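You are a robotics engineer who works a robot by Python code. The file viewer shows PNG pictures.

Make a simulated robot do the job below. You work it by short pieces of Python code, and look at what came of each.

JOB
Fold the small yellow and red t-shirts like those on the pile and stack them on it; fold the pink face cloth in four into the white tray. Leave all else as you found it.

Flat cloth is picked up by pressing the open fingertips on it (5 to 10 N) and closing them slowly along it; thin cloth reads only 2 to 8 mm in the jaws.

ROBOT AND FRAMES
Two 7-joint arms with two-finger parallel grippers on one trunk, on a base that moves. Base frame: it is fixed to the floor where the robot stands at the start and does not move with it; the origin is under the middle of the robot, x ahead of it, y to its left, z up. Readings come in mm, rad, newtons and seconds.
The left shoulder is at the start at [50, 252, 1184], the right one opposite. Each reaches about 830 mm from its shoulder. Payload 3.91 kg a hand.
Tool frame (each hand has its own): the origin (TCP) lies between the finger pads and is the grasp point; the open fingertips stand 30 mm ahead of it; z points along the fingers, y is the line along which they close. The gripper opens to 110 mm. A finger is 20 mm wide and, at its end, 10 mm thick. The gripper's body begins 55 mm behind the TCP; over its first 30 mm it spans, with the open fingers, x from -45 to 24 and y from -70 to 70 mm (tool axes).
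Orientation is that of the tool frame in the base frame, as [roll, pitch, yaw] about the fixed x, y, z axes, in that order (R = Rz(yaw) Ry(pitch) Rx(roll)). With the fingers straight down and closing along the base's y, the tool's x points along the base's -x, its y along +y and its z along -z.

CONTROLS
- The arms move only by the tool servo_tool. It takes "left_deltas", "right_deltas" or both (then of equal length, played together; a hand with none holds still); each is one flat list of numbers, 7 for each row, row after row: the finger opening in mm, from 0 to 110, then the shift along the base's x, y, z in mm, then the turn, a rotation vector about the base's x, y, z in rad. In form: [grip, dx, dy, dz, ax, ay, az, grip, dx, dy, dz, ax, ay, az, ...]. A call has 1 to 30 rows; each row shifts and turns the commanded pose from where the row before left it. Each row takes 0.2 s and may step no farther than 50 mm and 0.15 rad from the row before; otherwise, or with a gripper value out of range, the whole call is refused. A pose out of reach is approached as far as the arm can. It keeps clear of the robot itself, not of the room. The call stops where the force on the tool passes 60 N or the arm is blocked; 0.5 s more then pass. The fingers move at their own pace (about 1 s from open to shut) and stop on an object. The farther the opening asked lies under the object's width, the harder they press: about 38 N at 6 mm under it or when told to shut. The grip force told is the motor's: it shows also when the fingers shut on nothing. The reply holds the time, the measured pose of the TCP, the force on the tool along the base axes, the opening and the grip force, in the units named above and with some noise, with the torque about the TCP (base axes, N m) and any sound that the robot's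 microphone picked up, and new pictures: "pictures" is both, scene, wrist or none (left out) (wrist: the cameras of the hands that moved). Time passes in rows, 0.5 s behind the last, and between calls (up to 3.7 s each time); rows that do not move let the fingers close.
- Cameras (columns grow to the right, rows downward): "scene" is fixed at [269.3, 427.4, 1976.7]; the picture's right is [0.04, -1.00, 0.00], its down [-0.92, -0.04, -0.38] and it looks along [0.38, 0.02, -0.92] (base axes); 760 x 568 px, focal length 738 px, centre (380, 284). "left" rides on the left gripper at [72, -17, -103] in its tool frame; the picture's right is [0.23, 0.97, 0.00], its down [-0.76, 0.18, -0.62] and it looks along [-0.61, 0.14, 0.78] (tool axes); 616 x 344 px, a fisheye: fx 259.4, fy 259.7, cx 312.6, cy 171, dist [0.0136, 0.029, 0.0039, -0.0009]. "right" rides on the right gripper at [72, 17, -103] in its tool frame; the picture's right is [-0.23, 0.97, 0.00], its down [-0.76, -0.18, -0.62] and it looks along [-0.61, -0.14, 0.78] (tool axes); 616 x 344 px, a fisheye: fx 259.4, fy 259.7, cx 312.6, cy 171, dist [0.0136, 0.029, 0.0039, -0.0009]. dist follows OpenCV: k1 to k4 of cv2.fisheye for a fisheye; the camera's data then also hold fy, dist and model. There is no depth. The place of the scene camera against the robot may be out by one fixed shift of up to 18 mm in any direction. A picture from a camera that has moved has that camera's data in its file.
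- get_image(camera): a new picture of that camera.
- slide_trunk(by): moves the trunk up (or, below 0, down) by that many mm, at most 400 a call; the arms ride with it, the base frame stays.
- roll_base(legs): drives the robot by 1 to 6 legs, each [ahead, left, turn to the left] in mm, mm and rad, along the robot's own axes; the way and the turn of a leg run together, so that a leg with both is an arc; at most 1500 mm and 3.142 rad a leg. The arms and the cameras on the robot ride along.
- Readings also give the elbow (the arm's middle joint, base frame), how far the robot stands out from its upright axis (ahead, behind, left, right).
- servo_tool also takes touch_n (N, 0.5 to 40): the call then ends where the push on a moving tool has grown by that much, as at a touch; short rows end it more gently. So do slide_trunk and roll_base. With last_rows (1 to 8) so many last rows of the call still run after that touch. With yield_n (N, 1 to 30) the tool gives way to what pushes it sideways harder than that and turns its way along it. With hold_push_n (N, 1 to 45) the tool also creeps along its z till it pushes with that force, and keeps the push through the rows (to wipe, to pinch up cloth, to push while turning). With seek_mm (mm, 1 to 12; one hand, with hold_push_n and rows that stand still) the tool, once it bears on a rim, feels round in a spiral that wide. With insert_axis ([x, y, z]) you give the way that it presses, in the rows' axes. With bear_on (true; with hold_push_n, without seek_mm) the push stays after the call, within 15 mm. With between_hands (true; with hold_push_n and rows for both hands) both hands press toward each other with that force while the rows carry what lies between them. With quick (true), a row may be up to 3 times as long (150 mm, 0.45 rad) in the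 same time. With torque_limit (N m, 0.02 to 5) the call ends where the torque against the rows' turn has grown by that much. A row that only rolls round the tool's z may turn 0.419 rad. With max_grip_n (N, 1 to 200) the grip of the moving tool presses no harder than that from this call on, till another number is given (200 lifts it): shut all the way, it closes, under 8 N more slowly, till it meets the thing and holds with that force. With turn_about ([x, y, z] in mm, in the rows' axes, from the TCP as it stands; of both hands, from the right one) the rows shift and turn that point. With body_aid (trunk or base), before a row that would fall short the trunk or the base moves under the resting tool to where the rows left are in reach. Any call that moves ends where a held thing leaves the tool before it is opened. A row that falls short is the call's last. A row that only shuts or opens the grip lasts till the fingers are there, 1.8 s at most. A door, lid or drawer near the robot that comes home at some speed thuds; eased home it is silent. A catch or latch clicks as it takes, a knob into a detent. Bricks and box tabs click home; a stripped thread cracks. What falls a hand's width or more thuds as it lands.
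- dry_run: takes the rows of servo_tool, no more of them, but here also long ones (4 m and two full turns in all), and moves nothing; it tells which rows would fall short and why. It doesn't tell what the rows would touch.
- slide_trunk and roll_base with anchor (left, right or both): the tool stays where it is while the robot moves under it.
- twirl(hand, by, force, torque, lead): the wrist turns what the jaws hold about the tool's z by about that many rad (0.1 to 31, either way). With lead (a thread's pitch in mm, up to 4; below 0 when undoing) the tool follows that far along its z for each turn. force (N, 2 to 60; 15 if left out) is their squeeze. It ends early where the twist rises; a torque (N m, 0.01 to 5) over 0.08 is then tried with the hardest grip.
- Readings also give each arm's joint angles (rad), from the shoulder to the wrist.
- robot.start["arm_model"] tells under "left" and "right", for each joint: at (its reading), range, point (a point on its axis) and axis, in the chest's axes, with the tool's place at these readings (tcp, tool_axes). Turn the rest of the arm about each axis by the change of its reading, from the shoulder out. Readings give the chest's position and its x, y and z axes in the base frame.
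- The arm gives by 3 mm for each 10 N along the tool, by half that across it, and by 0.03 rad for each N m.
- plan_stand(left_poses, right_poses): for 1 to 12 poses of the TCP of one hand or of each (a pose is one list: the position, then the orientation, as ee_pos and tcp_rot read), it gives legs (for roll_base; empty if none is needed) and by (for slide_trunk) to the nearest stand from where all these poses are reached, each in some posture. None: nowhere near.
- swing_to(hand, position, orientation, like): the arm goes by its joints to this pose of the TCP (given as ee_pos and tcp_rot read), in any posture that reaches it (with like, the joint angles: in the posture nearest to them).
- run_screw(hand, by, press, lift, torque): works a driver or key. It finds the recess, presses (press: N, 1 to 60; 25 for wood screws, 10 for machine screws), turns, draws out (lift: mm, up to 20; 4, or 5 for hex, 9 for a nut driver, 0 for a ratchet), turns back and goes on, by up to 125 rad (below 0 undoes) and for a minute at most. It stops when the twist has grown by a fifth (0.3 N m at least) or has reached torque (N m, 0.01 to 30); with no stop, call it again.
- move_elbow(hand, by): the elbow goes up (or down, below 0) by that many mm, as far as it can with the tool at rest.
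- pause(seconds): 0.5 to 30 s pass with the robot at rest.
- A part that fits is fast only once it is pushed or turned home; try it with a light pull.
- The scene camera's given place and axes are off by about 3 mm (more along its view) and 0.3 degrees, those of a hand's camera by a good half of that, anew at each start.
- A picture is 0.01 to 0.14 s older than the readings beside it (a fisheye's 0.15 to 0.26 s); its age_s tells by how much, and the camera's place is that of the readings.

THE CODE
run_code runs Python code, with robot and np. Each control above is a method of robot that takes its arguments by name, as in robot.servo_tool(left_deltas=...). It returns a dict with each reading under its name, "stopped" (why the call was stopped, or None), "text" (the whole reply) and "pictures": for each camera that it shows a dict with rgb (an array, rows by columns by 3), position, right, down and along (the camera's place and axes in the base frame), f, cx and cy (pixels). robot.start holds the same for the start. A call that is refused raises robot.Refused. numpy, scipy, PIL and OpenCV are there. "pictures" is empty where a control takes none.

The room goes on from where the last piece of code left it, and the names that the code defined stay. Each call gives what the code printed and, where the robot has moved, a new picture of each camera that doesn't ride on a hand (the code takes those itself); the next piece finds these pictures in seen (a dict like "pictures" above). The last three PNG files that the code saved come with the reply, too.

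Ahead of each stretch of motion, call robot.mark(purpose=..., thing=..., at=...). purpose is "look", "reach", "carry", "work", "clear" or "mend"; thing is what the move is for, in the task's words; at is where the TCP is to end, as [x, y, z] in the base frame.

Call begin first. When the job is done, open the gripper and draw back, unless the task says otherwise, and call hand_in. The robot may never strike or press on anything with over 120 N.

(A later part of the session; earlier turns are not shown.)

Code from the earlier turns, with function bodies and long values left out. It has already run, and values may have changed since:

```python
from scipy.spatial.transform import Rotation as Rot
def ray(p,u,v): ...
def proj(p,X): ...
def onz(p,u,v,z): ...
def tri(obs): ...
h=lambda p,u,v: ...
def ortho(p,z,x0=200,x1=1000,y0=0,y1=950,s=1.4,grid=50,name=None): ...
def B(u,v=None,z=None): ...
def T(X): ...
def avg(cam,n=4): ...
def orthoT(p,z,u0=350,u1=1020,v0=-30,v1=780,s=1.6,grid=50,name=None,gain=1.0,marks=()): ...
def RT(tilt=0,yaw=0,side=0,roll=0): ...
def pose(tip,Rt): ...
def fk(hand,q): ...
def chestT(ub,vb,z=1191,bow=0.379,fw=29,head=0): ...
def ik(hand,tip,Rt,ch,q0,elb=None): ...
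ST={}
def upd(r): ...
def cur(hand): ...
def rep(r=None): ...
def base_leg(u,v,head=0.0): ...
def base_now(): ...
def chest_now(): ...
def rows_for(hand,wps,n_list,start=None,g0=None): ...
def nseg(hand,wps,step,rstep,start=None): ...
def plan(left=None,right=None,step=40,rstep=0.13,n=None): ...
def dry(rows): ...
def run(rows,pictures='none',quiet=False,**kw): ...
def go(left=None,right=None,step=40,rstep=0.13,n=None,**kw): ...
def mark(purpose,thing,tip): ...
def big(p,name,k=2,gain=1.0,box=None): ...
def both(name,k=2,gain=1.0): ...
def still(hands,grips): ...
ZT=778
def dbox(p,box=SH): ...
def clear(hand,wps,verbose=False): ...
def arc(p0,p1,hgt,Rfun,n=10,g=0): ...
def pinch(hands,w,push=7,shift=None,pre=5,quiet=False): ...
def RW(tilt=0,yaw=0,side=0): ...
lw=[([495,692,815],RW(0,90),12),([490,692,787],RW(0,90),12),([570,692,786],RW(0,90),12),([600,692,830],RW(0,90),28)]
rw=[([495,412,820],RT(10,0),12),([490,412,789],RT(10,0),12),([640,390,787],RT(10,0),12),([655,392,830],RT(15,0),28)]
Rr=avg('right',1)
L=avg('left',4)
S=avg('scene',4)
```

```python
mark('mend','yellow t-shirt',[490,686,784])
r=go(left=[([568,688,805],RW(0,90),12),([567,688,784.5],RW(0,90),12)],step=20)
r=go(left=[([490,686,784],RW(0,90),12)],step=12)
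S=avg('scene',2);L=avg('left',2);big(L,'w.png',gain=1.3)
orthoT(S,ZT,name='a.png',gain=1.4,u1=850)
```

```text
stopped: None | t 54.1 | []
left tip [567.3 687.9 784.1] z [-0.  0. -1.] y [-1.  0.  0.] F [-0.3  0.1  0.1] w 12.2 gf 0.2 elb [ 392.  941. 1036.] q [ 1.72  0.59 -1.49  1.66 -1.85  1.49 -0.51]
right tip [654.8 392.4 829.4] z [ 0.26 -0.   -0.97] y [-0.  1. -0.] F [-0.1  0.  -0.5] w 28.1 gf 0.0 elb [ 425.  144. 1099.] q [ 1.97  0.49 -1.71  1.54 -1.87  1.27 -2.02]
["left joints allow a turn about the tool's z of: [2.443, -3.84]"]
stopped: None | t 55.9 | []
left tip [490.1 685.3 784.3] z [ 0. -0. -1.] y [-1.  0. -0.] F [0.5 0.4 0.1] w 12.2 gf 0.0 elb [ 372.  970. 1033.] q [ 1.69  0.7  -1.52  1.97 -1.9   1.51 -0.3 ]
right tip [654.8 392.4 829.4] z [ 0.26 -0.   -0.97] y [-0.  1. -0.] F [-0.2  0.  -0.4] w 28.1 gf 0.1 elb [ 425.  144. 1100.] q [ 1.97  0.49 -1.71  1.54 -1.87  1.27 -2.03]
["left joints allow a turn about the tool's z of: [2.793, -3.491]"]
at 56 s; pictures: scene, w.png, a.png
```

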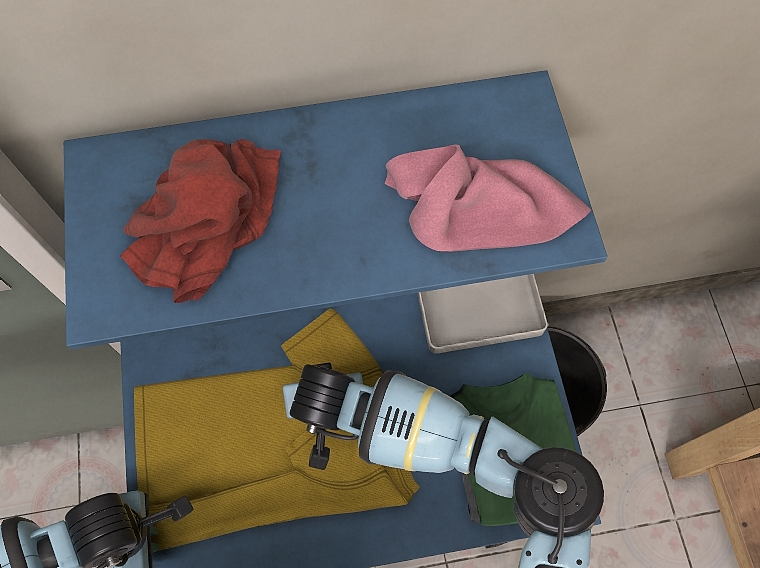

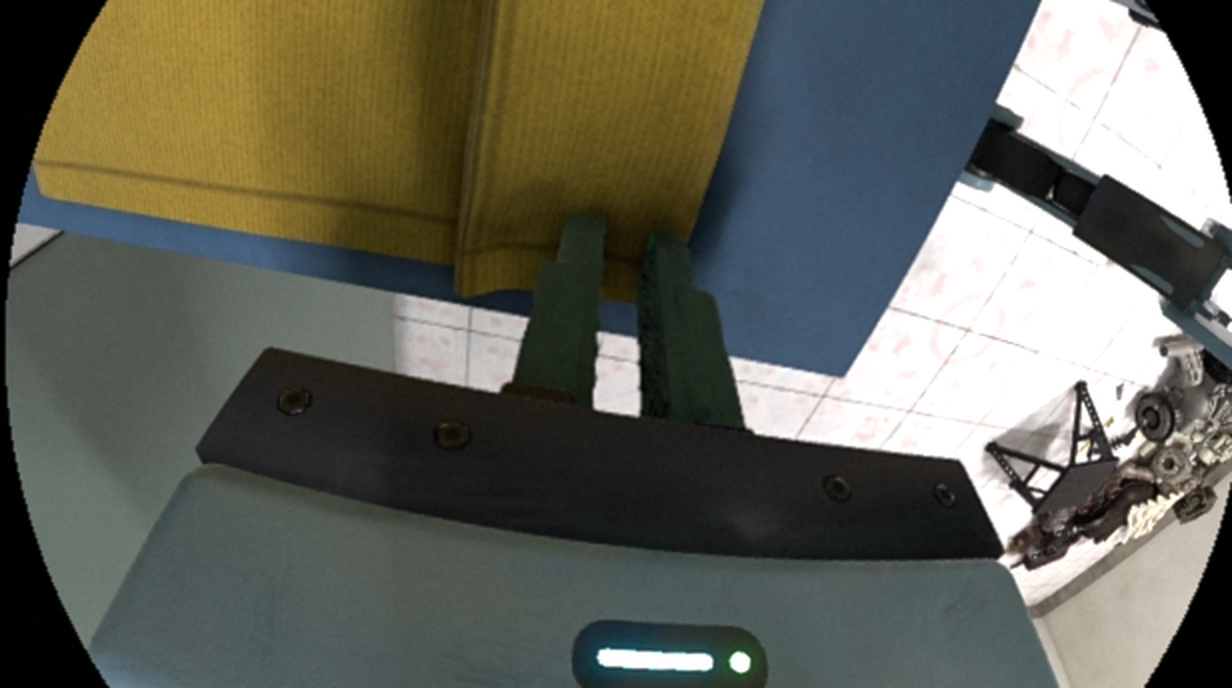

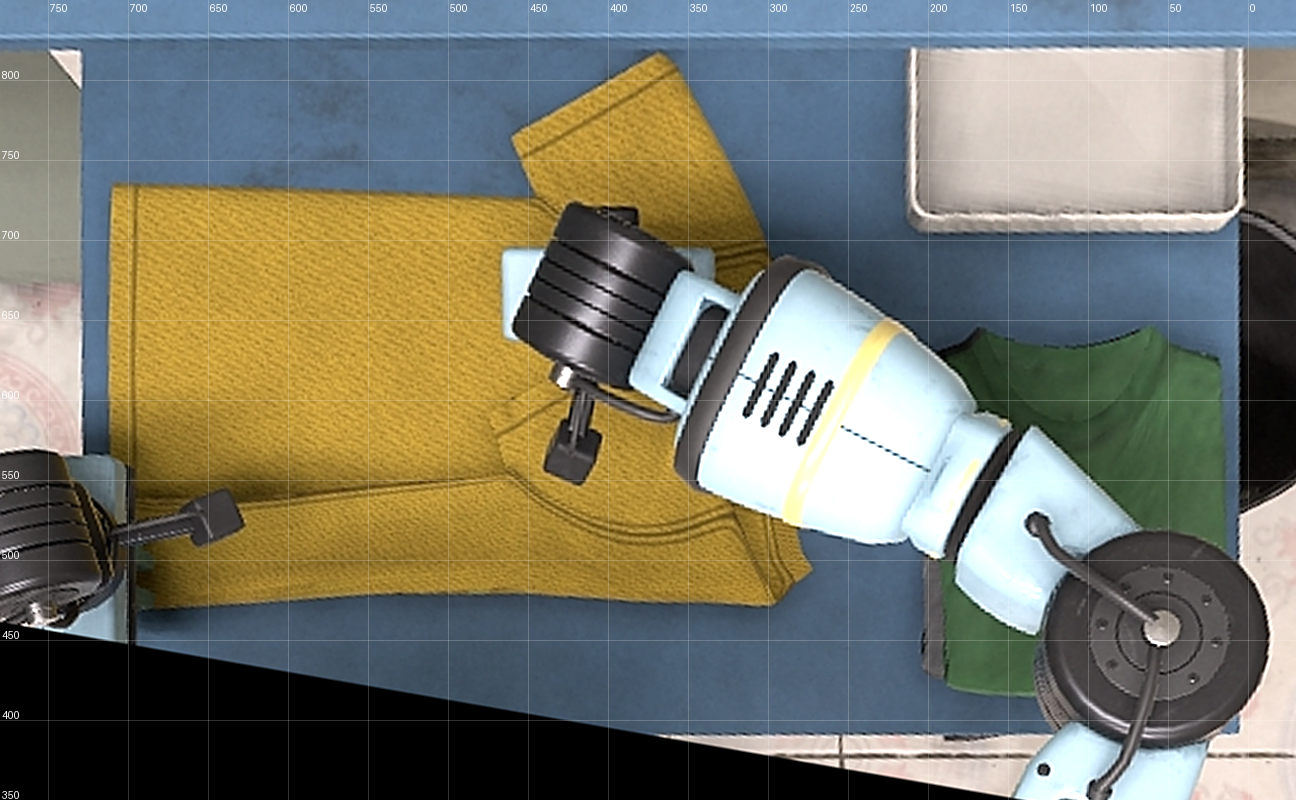

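```python
SH=(np.array([700,-5,1090]),np.array([1005,705,1114]))
def dbox(p,box=None):
    box=box or SH
    return np.linalg.norm(np.maximum(0,np.maximum(box[0]-p,p-box[1])),axis=-1)
def clear(hand,wps,verbose=False,du=(0,0,0),elb=None,start=None):
    c0,Rc=chest_now(); ch=(c0+np.array(du),Rc); q=np.array(ST[hand+'_joint angles']); out=[]; p0,Ra=start or cur(hand)
    for p1,R1,g in wps:
        p1=p0 if p1 is None else np.array(p1,float); R1=Ra if R1 is None else R1
        for s in ([1] if np.linalg.norm(p1-p0)<60 else [.33,.66,1]):
            p=p0+(p1-p0)*s; R=Rot.from_rotvec(Rot.from_matrix(R1@Ra.T).as_rotvec()*s).as_matrix()@Ra
            q,e,pts=ik(hand,p,R,ch,q,elb)
            fa=pts[3]+np.linspace(0,1,12)[:,None]*(pts[5]-pts[3])
            body=np.array([p+R@np.array([x,y,z]) for x in(-50,30) for y in(-72,72) for z in(-85,-150)]+[p+R@np.array([95,0,-135]),p])
            c=min((dbox(fa)-56).min(),dbox(body).min())
            out.append((c,e,body[:-1,2].min()-ZT))
            if verbose: print(p.round(),'clr',round(c),'err',round(e,1),q,'elb',pts[3].round(),'wr',pts[5].round())
        p0,Ra=p1,R1
    out=np.array(out); print(hand,'shelf clearance',out[:,0].min().round(),'ik err',out[:,1].max().round(1),'body over table',out[:,2].min().round())
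def slerp(Ra,Rb): 
    rv=Rot.from_matrix(Rb@Ra.T).as_rotvec()
    return lambda s: Rot.from_rotvec(rv*s).as_matrix()@Ra
RLa,RLb=RW(0,90,-20),RW(35,90,-10); RRa,RRb=RT(25,-61),RW(35,-119)
lw=[([720,687,800],RLa,28),([720,687,782],RLa,28)]+arc([706,687,783],[634,688,793],24,slerp(RLa,RLb),6)
rw=[([778,399,800],RRa,28),([778,399,782],RRa,28)]+arc([766,392,783],[564,392,800],70,slerp(RRa,RRb),8)
clear('left',lw,True,du=(80,0,0),start=(np.array([700,687,800]),RLa));clear('right',rw,True,du=(80,0,0),start=(np.array([760,399,800]),RRa))
```

```text
[720. 687. 800.] clr 45 err 0.0 [ 1.66  0.59 -1.29  1.34 -1.63  1.32 -0.9 ] elb [ 468.  940. 1025.] wr [ 720.  762. 1007.]
[720. 687. 782.] clr 60 err 0.0 [ 1.63  0.58 -1.3   1.32 -1.64  1.29 -0.92] elb [ 467.  937. 1017.] wr [720. 762. 989.]
[701. 687. 796.] clr 47 err 0.0 [ 1.62  0.67 -1.31  1.55 -1.76  1.24 -0.76] elb [ 451.  964. 1021.] wr [ 679.  756. 1003.]
[688. 687. 806.] clr 50 err 0.0 [ 1.61  0.74 -1.32  1.72 -1.89  1.21 -0.62] elb [ 439.  980. 1023.] wr [ 644.  750. 1013.]
[670. 688. 812.] clr 72 err 0.0 [ 1.59  0.79 -1.33  1.88 -2.05  1.2  -0.47] elb [ 426.  995. 1022.] wr [ 604.  743. 1014.]
[652. 688. 811.] clr 105 err 0.0 [ 1.54  0.83 -1.34  2.02 -2.23  1.21 -0.33] elb [ 413. 1004. 1016.] wr [ 565.  735. 1008.]
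[639. 688. 804.] clr 137 err 0.0 [ 1.49  0.85 -1.37  2.12 -2.44  1.23 -0.22] elb [ 403. 1008. 1005.] wr [532. 728. 992.]
[634. 688. 793.] clr 160 err 0.0 [ 1.43  0.84 -1.39  2.16 -2.64  1.25 -0.13] elb [ 396. 1006.  991.] wr [508. 719. 971.]
left shelf clearance 45.0 ik err 0.0 body over table 34.0
[778. 399. 800.] clr 18 err 0.0 [ 1.9   0.13 -1.74  1.02 -2.    1.52 -1.1 ] elb [ 528.  262. 1074.] wr [733. 480. 999.]
[778. 399. 782.] clr 33 err 0.0 [ 1.87  0.11 -1.75  0.99 -2.01  1.49 -1.1 ] elb [ 526.  267. 1064.] wr [733. 480. 981.]
[758. 392. 810.] clr 14 err 0.0 [ 1.91  0.26 -1.71  1.25 -2.02  1.52 -0.88] elb [ 524.  219. 1078.] wr [ 707.  459. 1013.]
[736. 392. 835.] clr -1 err 0.0 [ 1.92  0.36 -1.66  1.46 -2.03  1.54 -0.68] elb [ 518.  186. 1087.] wr [ 677.  446. 1040.]
[704. 392. 853.] clr 16 err 0.0 [ 1.92  0.46 -1.62  1.69 -2.06  1.57 -0.45] elb [ 508.  154. 1088.] wr [ 636.  434. 1058.]
[665. 392. 862.] clr 60 err 0.0 [ 1.9   0.54 -1.59  1.9  -2.11  1.59 -0.2 ] elb [ 496.  128. 1083.] wr [ 587.  422. 1065.]
[626. 392. 859.] clr 93 err 0.0 [ 1.85  0.61 -1.57  2.1  -2.2   1.61  0.03] elb [ 483.  108. 1071.] wr [ 537.  412. 1059.]
[594. 392. 847.] clr 131 err 0.0 [ 1.77  0.65 -1.58  2.24 -2.34  1.63  0.26] elb [ 471.   96. 1051.] wr [ 492.  403. 1042.]
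[572. 392. 826.] clr 169 err 0.0 [ 1.67  0.68 -1.61  2.33 -2.52  1.64  0.44] elb [ 457.   88. 1026.] wr [ 458.  397. 1014.]
[564. 392. 800.] clr 200 err 0.0 [ 1.57  0.7  -1.65  2.34 -2.71  1.61  0.6 ] elb [ 442.   84. 1001.] wr [438. 392. 980.]
right shelf clearance -1.0 ik err 0.0 body over table 42.0
at 56 s; pictures: none, as the robot has not moved
```

```python
mark('reach','yellow t-shirt',[775,399,805])
r=go(left=[([492,686,812],RW(0,90),28),([636,686,812],RLa,28)],right=[([660,394,826],RT(17,-10),28),([690,398,806],RRa,28)],step=35)
clear('right',[([770,398,806],RRa,28)],True,du=(80,0,0),start=(np.array([769,398,806]),RRa),elb=T(ST['right_elbow'])[2])
```

```text
stopped: None | t 58.2 | []
left tip [636.1 686.2 812.3] z [ 0.   -0.34 -0.94] y [-1. -0.  0.] F [-0.2  0.4 -0.2] w 28.1 gf 0.2 elb [ 388.  945. 1032.] q [ 1.68  0.61 -1.31  1.38 -1.61  1.33 -0.87]
right tip [689.1 398.  805.8] z [ 0.2  -0.37 -0.91] y [ 0.87  0.49 -0.  ] F [ 0.2  0.1 -0.1] w 28.1 gf 0.0 elb [ 448.  253. 1074.] q [ 1.9   0.15 -1.72  1.09 -2.01  1.55 -1.08]
["left joints allow a turn about the tool's z of: [2.094, -3.84]", "right joints allow a turn about the tool's z of: [4.363, -1.92]"]
[770. 398. 806.] clr 16 err 0.0 [ 1.9   0.16 -1.72  1.09 -2.02  1.55 -1.08] elb [ 527.  252. 1074.] wr [ 725.  479. 1005.]
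right shelf clearance 16.0 ik err 0.0 body over table 92.0
at 58 s; pictures: scene
```

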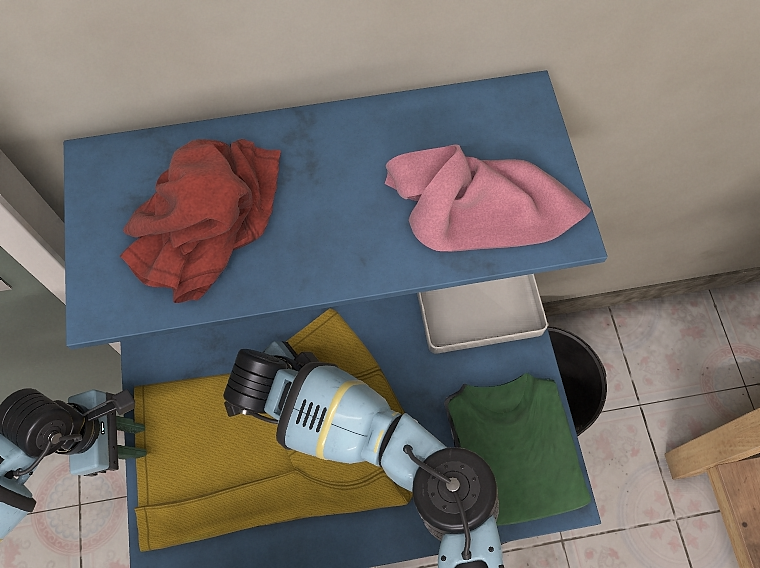

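```python
r=upd(robot.move_elbow(hand='right',by=-40)); 
r=upd(robot.roll_base(legs=[[80,0,0]])); rep(r); print(base_now())
L=avg('left',2);Rr=avg('right',2);both('w.png',gain=1.2)
orthoT(L,ZT+3,name='a.png',gain=1.3,u0=620,u1=800,v0=600,v1=760,s=4,grid=20)
orthoT(Rr,ZT+3,name='b.png',gain=1.3,u0=660,u1=860,v0=280,v1=500,s=4,grid=20)
```

```text
stopped: None | t 60.8 | []
left tip [716.5 686.4 811.3] z [ 0.   -0.34 -0.94] y [-1.   -0.01  0.  ] F [ 0.1  0.3 -0.3] w 28.1 gf 0.2 elb [ 469.  945. 1035.] q [ 1.7   0.61 -1.33  1.38 -1.6   1.31 -0.87]
right tip [769.8 397.3 805.5] z [ 0.2  -0.37 -0.91] y [ 0.88  0.48 -0.  ] F [-0.1  0.  -0.2] w 28.1 gf 0.1 elb [ 517.  252. 1035.] q [ 1.75  0.16 -1.44  1.09 -2.27  1.68 -1.16]
(array([132.6, 527.4]), np.float64(-0.002))
at 61 s; pictures: scene, w.png, a.png, b.png
```

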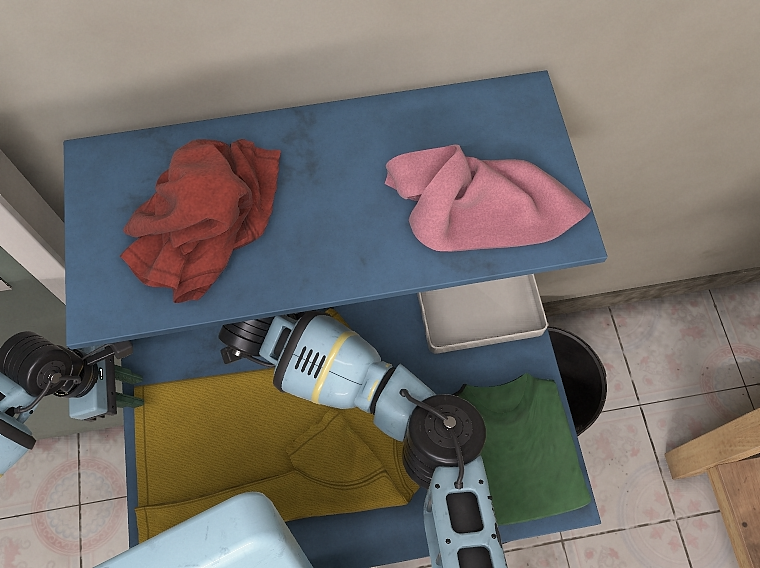

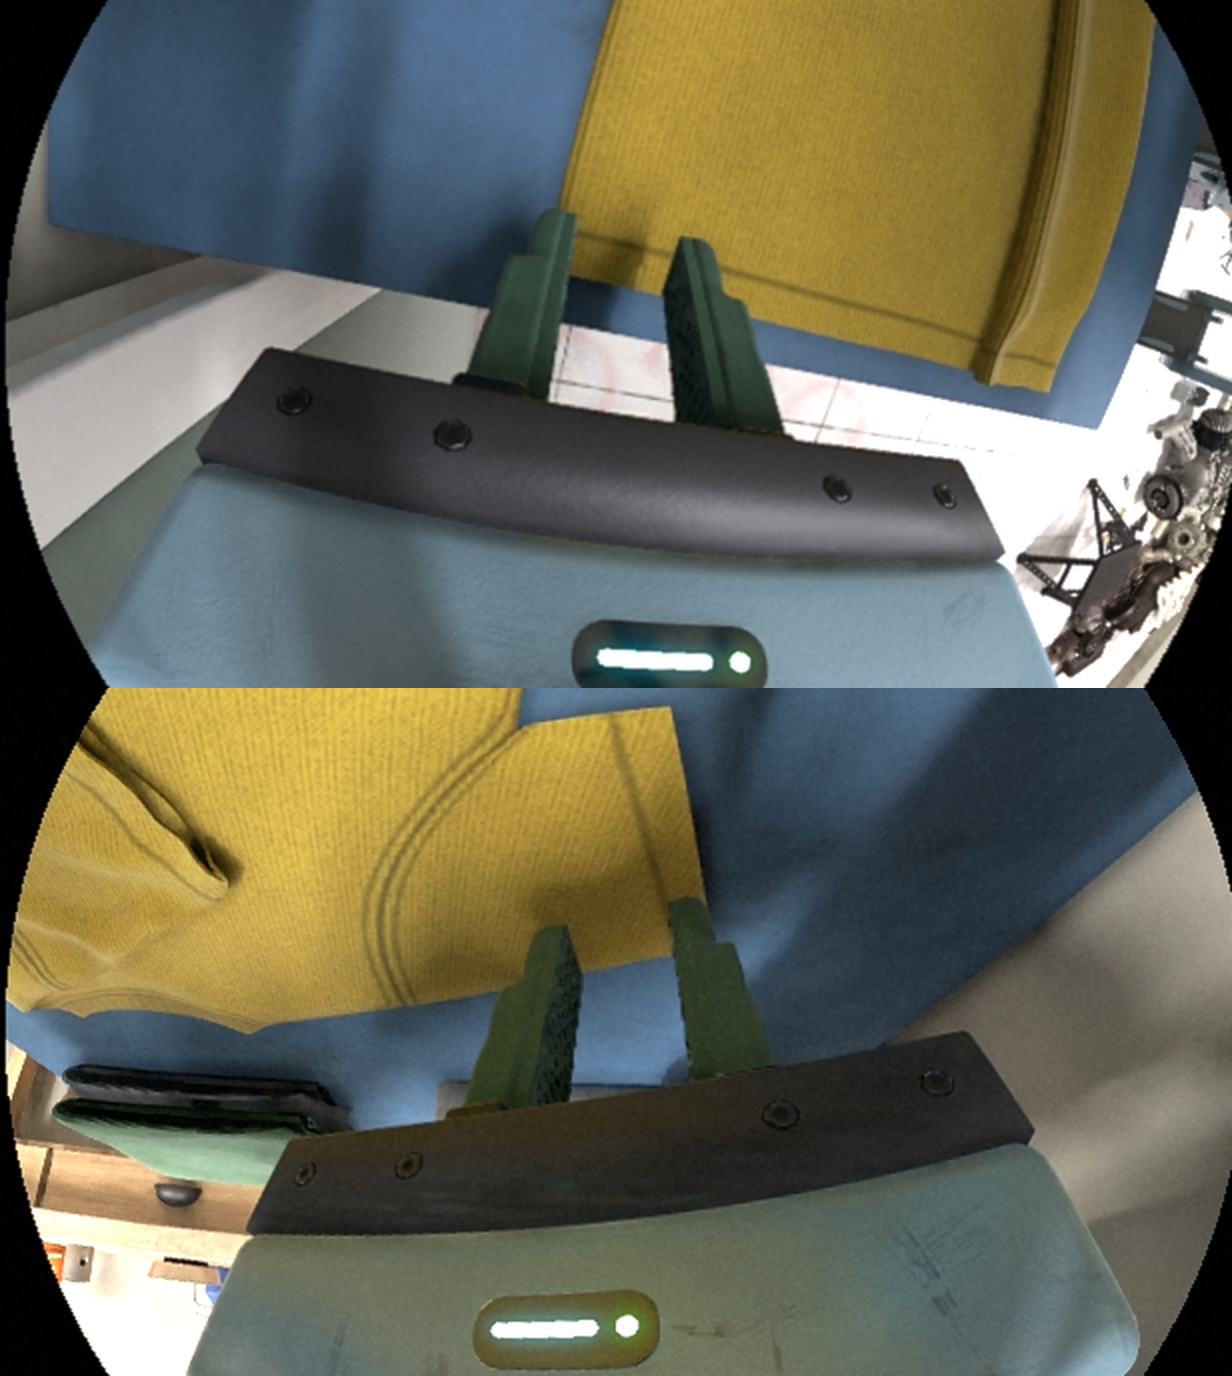

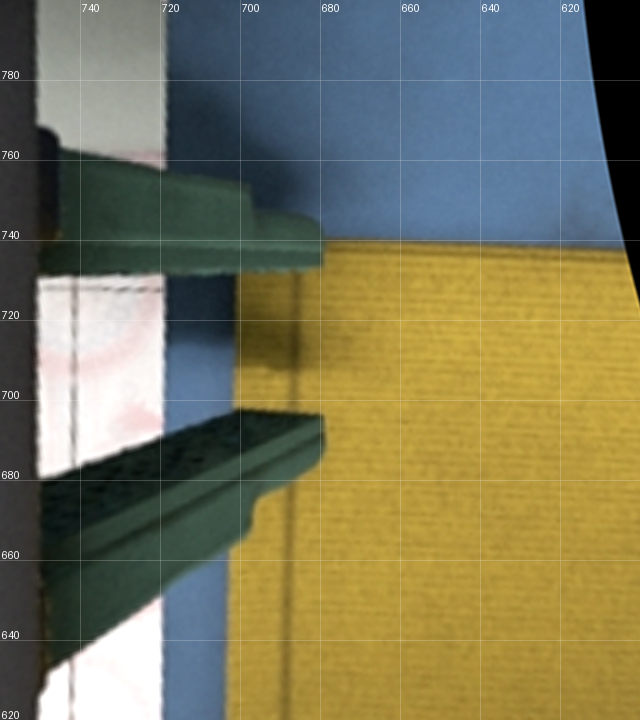

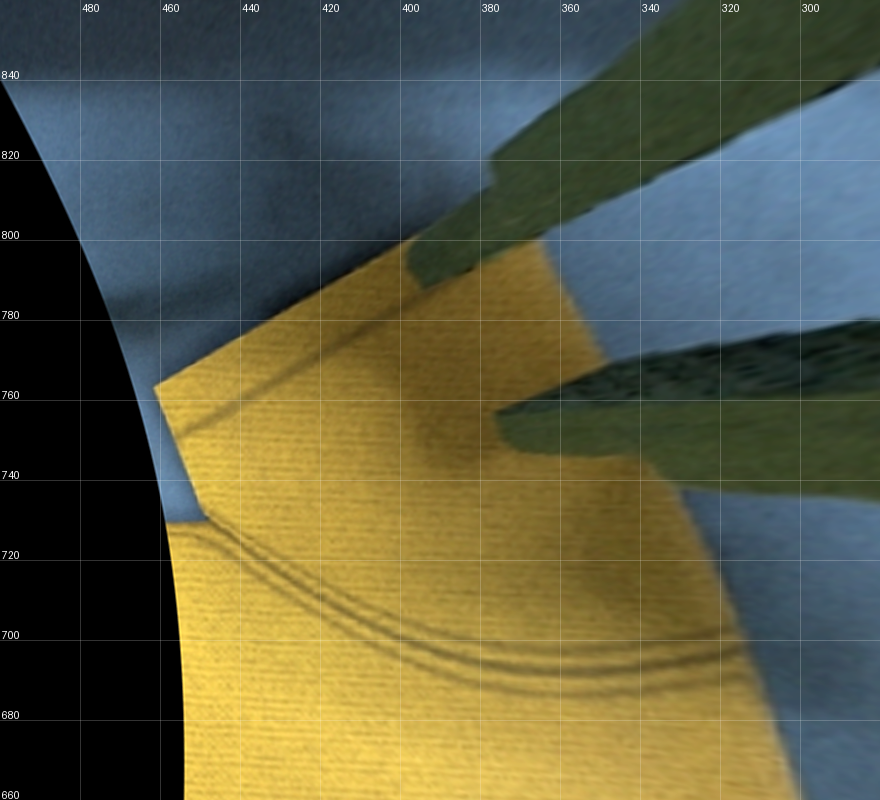

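```python
RRa=RT(25,-59)
mark('reach','yellow t-shirt',[780,396,782])
r=go(left=[([721,686,787],RLa,28)],right=[([779,397,788],RRa,28)],quiet=True)
r=pinch(['left','right'],28,shift={'left':[-1,0,0],'right':[-.859,-.512,0]},pre=6)
L=avg('left',1);Rr=avg('right',1);both('w.png',gain=1.2)
```

```text
["left joints allow a turn about the tool's z of: [2.094, -3.84]", "right joints allow a turn about the tool's z of: [4.363, -1.92]"]
stopped: None | t 64.4 | []
left tip [708.9 682.1 781.2] z [ 0.   -0.34 -0.94] y [-1. -0. -0.] F [ 1.5 -0.   6.3] w 4.4 gf 10.6 elb [ 464.  943. 1020.] q [ 1.64  0.6  -1.34  1.38 -1.63  1.26 -0.88]
right tip [771.6 386.9 781. ] z [ 0.22 -0.36 -0.91] y [0.86 0.51 0.01] F [0.4 1.2 7.5] w 3.0 gf 37.8 elb [ 513.  243. 1024.] q [ 1.72  0.18 -1.47  1.09 -2.29  1.61 -1.18]
["left joints allow a turn about the tool's z of: [2.094, -3.84]", "right joints allow a turn about the tool's z of: [4.363, -1.92]"]
at 64 s; pictures: scene, w.png
```

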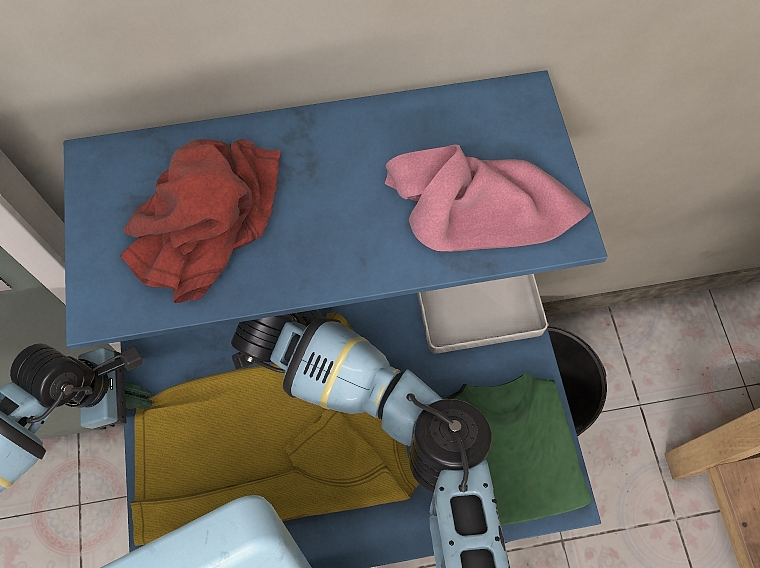

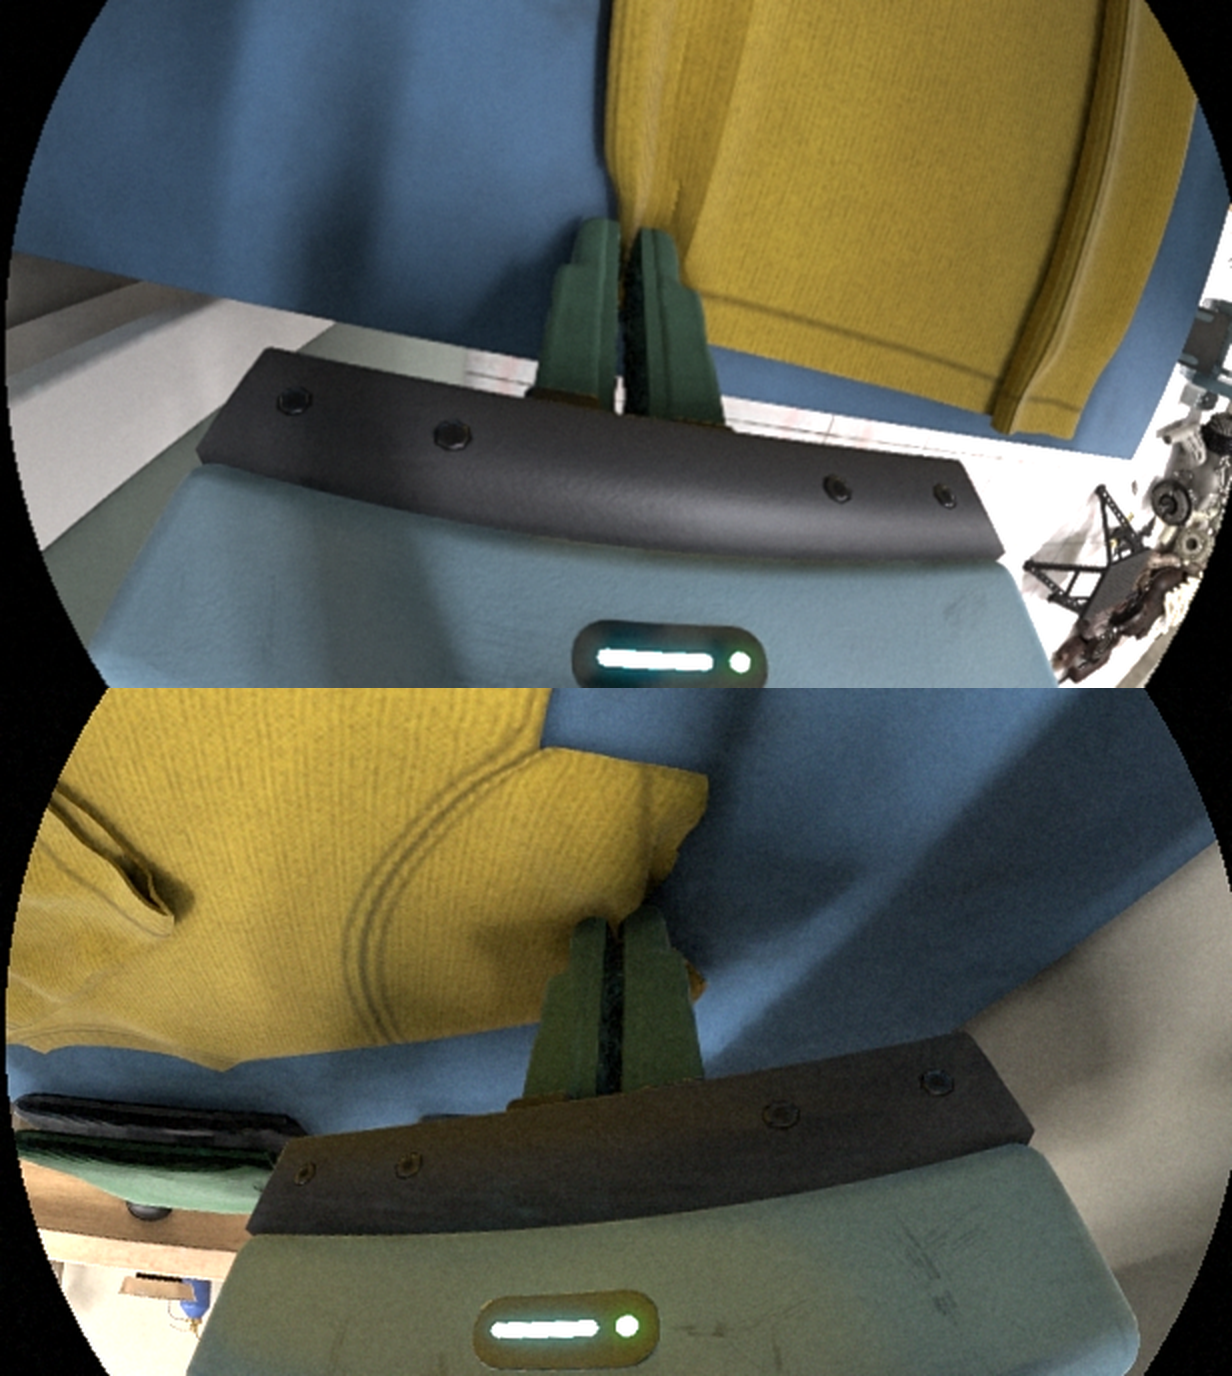

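```python
RRb=RW(38,-121)
fL=slerp(RLa,RLb);fR=slerp(RRa,RRb)
lw=arc([708,682,784],[642,684,794],22,fL,12)
rw=arc([771,387,784],[580,387,800],48,lambda s:fR(min(1,s*1.25)),12)
clear('left',lw);clear('right',rw)
rows=plan(lw,rw,step=40,rstep=0.14); d=dry(rows)
if 'every row' in d['text']:
    mark('work','yellow t-shirt',[580,387,800])
    r=run(rows)
    S=avg('scene',2);L=avg('left',1);Rr=avg('right',1);both('w.png',gain=1.2)
    orthoT(S,ZT,name='a.png',gain=1.4,u1=850)
```

```text
left shelf clearance 43.0 ik err 0.0 body over table 35.0
right shelf clearance 14.0 ik err 0.0 body over table 35.0
dry(12 rows): every row is in reach
stopped: None | t 67.3 | []
left tip [641.5 683.8 790. ] z [ 0.57 -0.14 -0.81] y [-0.82 -0.1  -0.56] F [0.3 0.4 0.7] w 4.1 gf 9.7 elb [ 410. 1002. 1004.] q [ 1.51  0.83 -1.49  2.13 -2.62  1.22 -0.09]
right tip [578.9 386.8 795.7] z [ 0.61  0.   -0.79] y [ 0.68 -0.51  0.52] F [-0.   0.3 -0.3] w 2.6 gf 38.0 elb [402.  81. 947.] q [ 1.3   0.7  -1.38  2.31 -2.86  1.63  0.4 ]
["left joints allow a turn about the tool's z of: [3.665, -3.84]", "right joints allow a turn about the tool's z of: [2.618, -4.363]"]
at 67 s; pictures: scene, w.png, a.png
```

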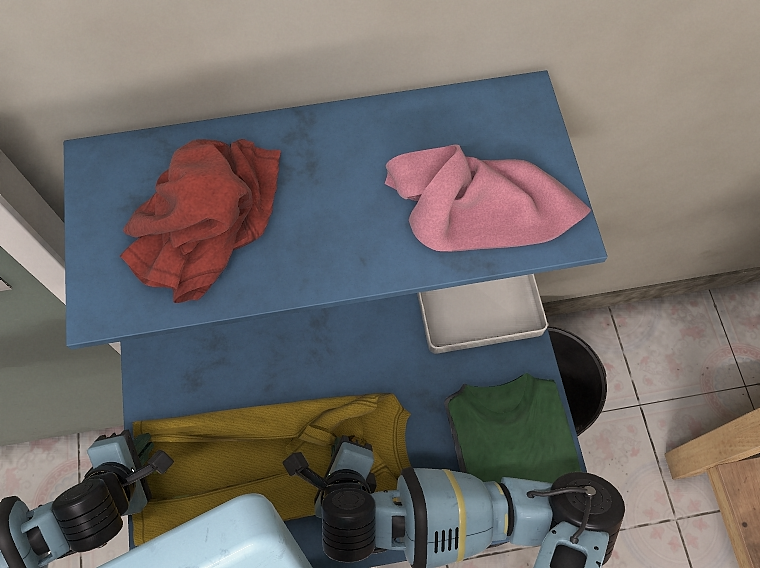

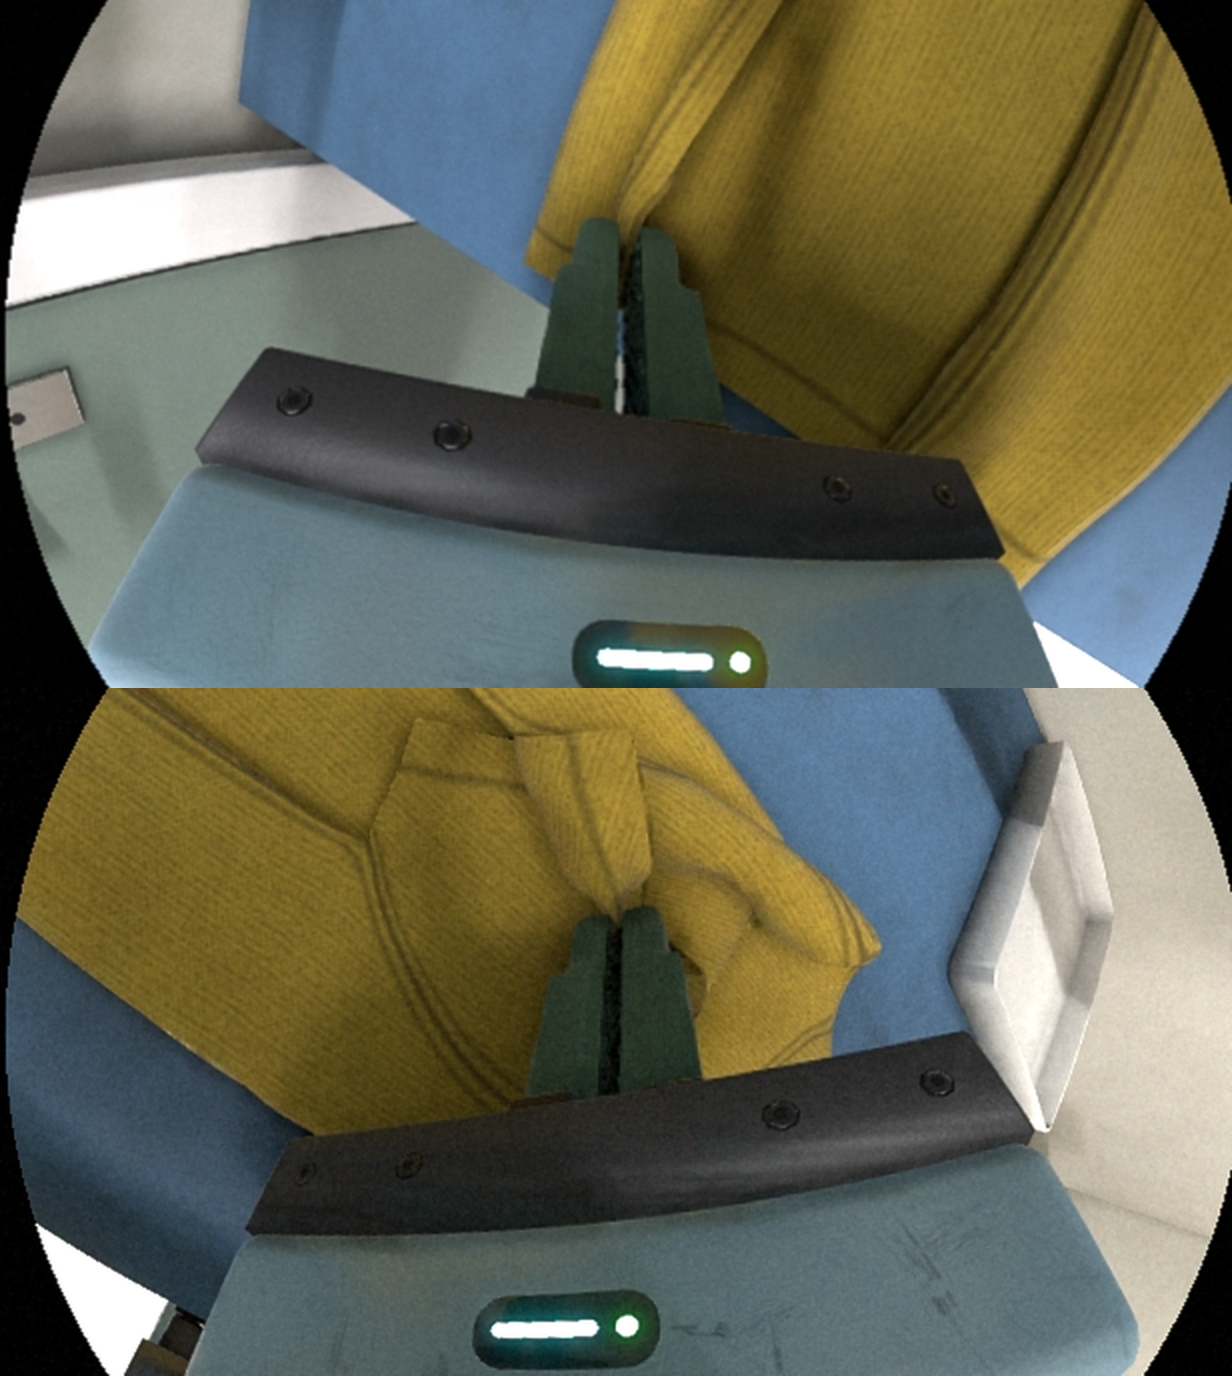

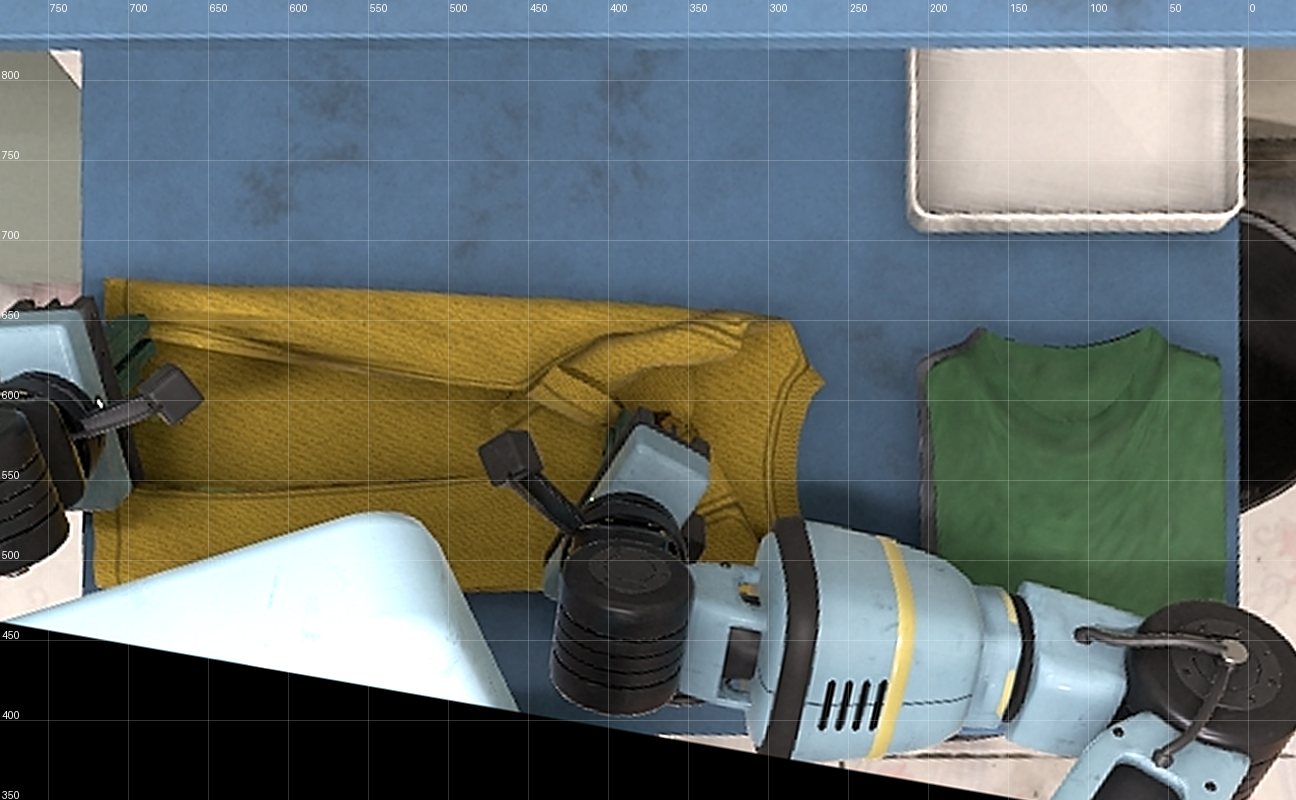

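```python
S=avg('scene',6);Rr=avg('right',4)
orthoT(S,ZT+8,name='a.png',gain=1.7,u0=500,u1=700,v0=240,v1=540,s=4,grid=20)
orthoT(Rr,ZT+10,name='b.png',gain=1.3,u0=500,u1=700,v0=240,v1=540,s=4,grid=20)
```

```text
at 67 s; pictures: a.png, b.png
```

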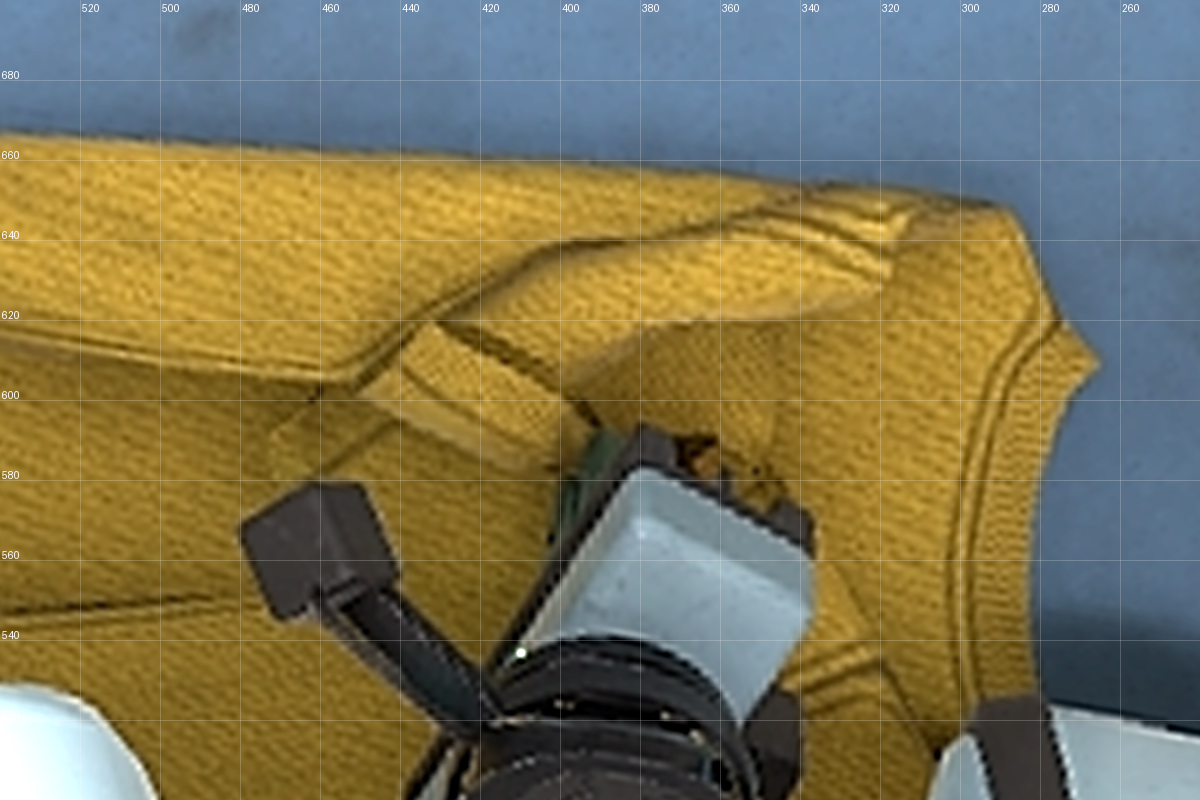

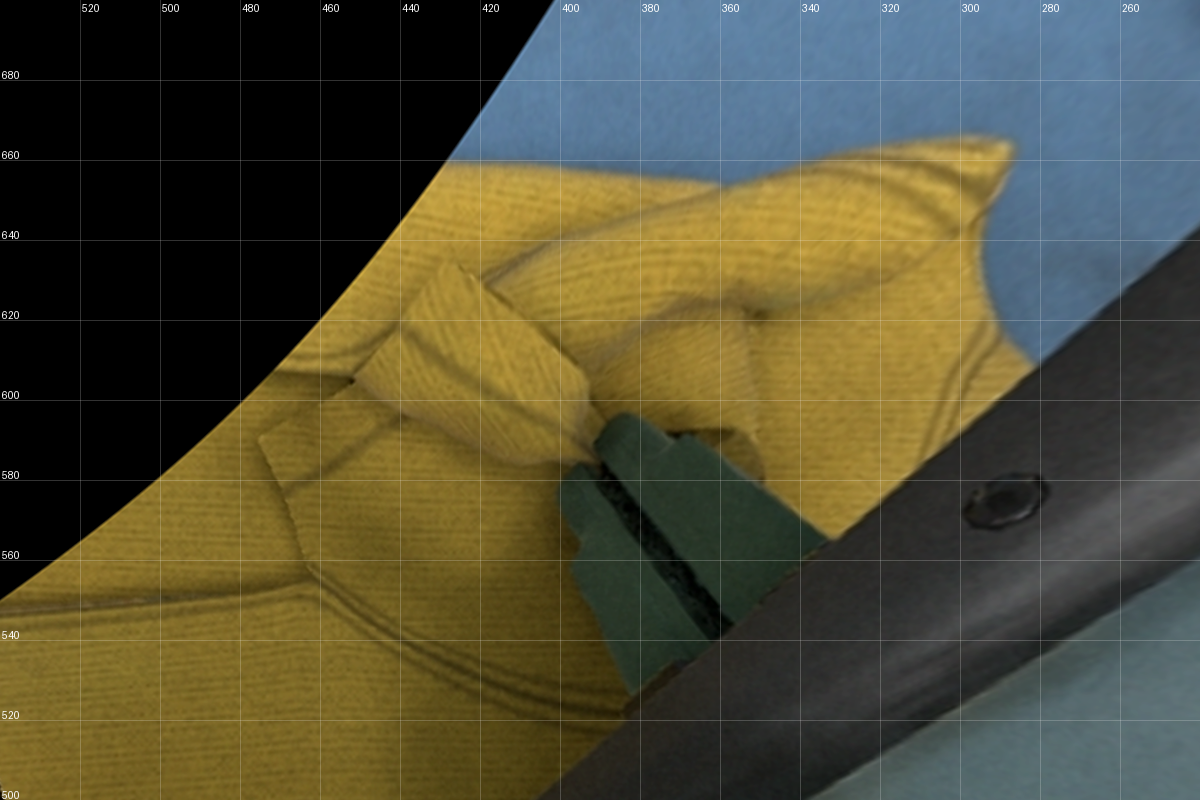

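```python
mark('work','yellow t-shirt',[553,387,800])
r=go(left=[([629,684,793],RLb,0)],right=[([553,387,801],RRb,0)],step=10,quiet=True)
S=avg('scene',2); a=orthoT(S,ZT,gain=1.5,u0=440,u1=720,v0=220,v1=760,s=2.2,name='a.png')
mark('clear','yellow t-shirt',[560,387,880])
r=go(left=[([627,684,795],RLb,28),([615,686,810],RLb,28),([610,700,880],RW(10,90,-10),28)],
     right=[([550,387,803],RRb,30),([535,387,816],RRb,30),([545,380,890],RW(15,-110),30)],n=[3,2,3],step=30)
S=avg('scene',2);L=avg('left',1);Rr=avg('right',1);both('w.png',gain=1.2)
orthoT(S,ZT,gain=1.5,u0=440,u1=720,v0=220,v1=760,s=2.2,name='b.png')
```

```text
["left joints allow a turn about the tool's z of: [3.665, -3.665]", "right joints allow a turn about the tool's z of: [2.443, -4.538]"]
stopped: None | t 71.3 | []
left tip [610.4 700.  879.7] z [ 0.17 -0.18 -0.97] y [-0.99 -0.02 -0.17] F [ 0.4  0.3 -0.1] w 28.1 gf 0.0 elb [ 428. 1010. 1064.] q [ 1.75  0.85 -1.32  2.06 -1.82  1.45 -0.39]
right tip [545.5 380.5 890.3] z [ 0.25 -0.   -0.97] y [ 0.91 -0.34  0.24] F [ 0.   0.1 -0.4] w 29.6 gf 0.0 elb [ 456.   81. 1037.] q [ 1.68  0.7  -1.26  2.32 -2.    1.79  0.27]
["left joints allow a turn about the tool's z of: [2.618, -3.665]", "right joints allow a turn about the tool's z of: [2.793, -3.316]"]
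at 71 s; pictures: scene, a.png, w.png, b.png
```

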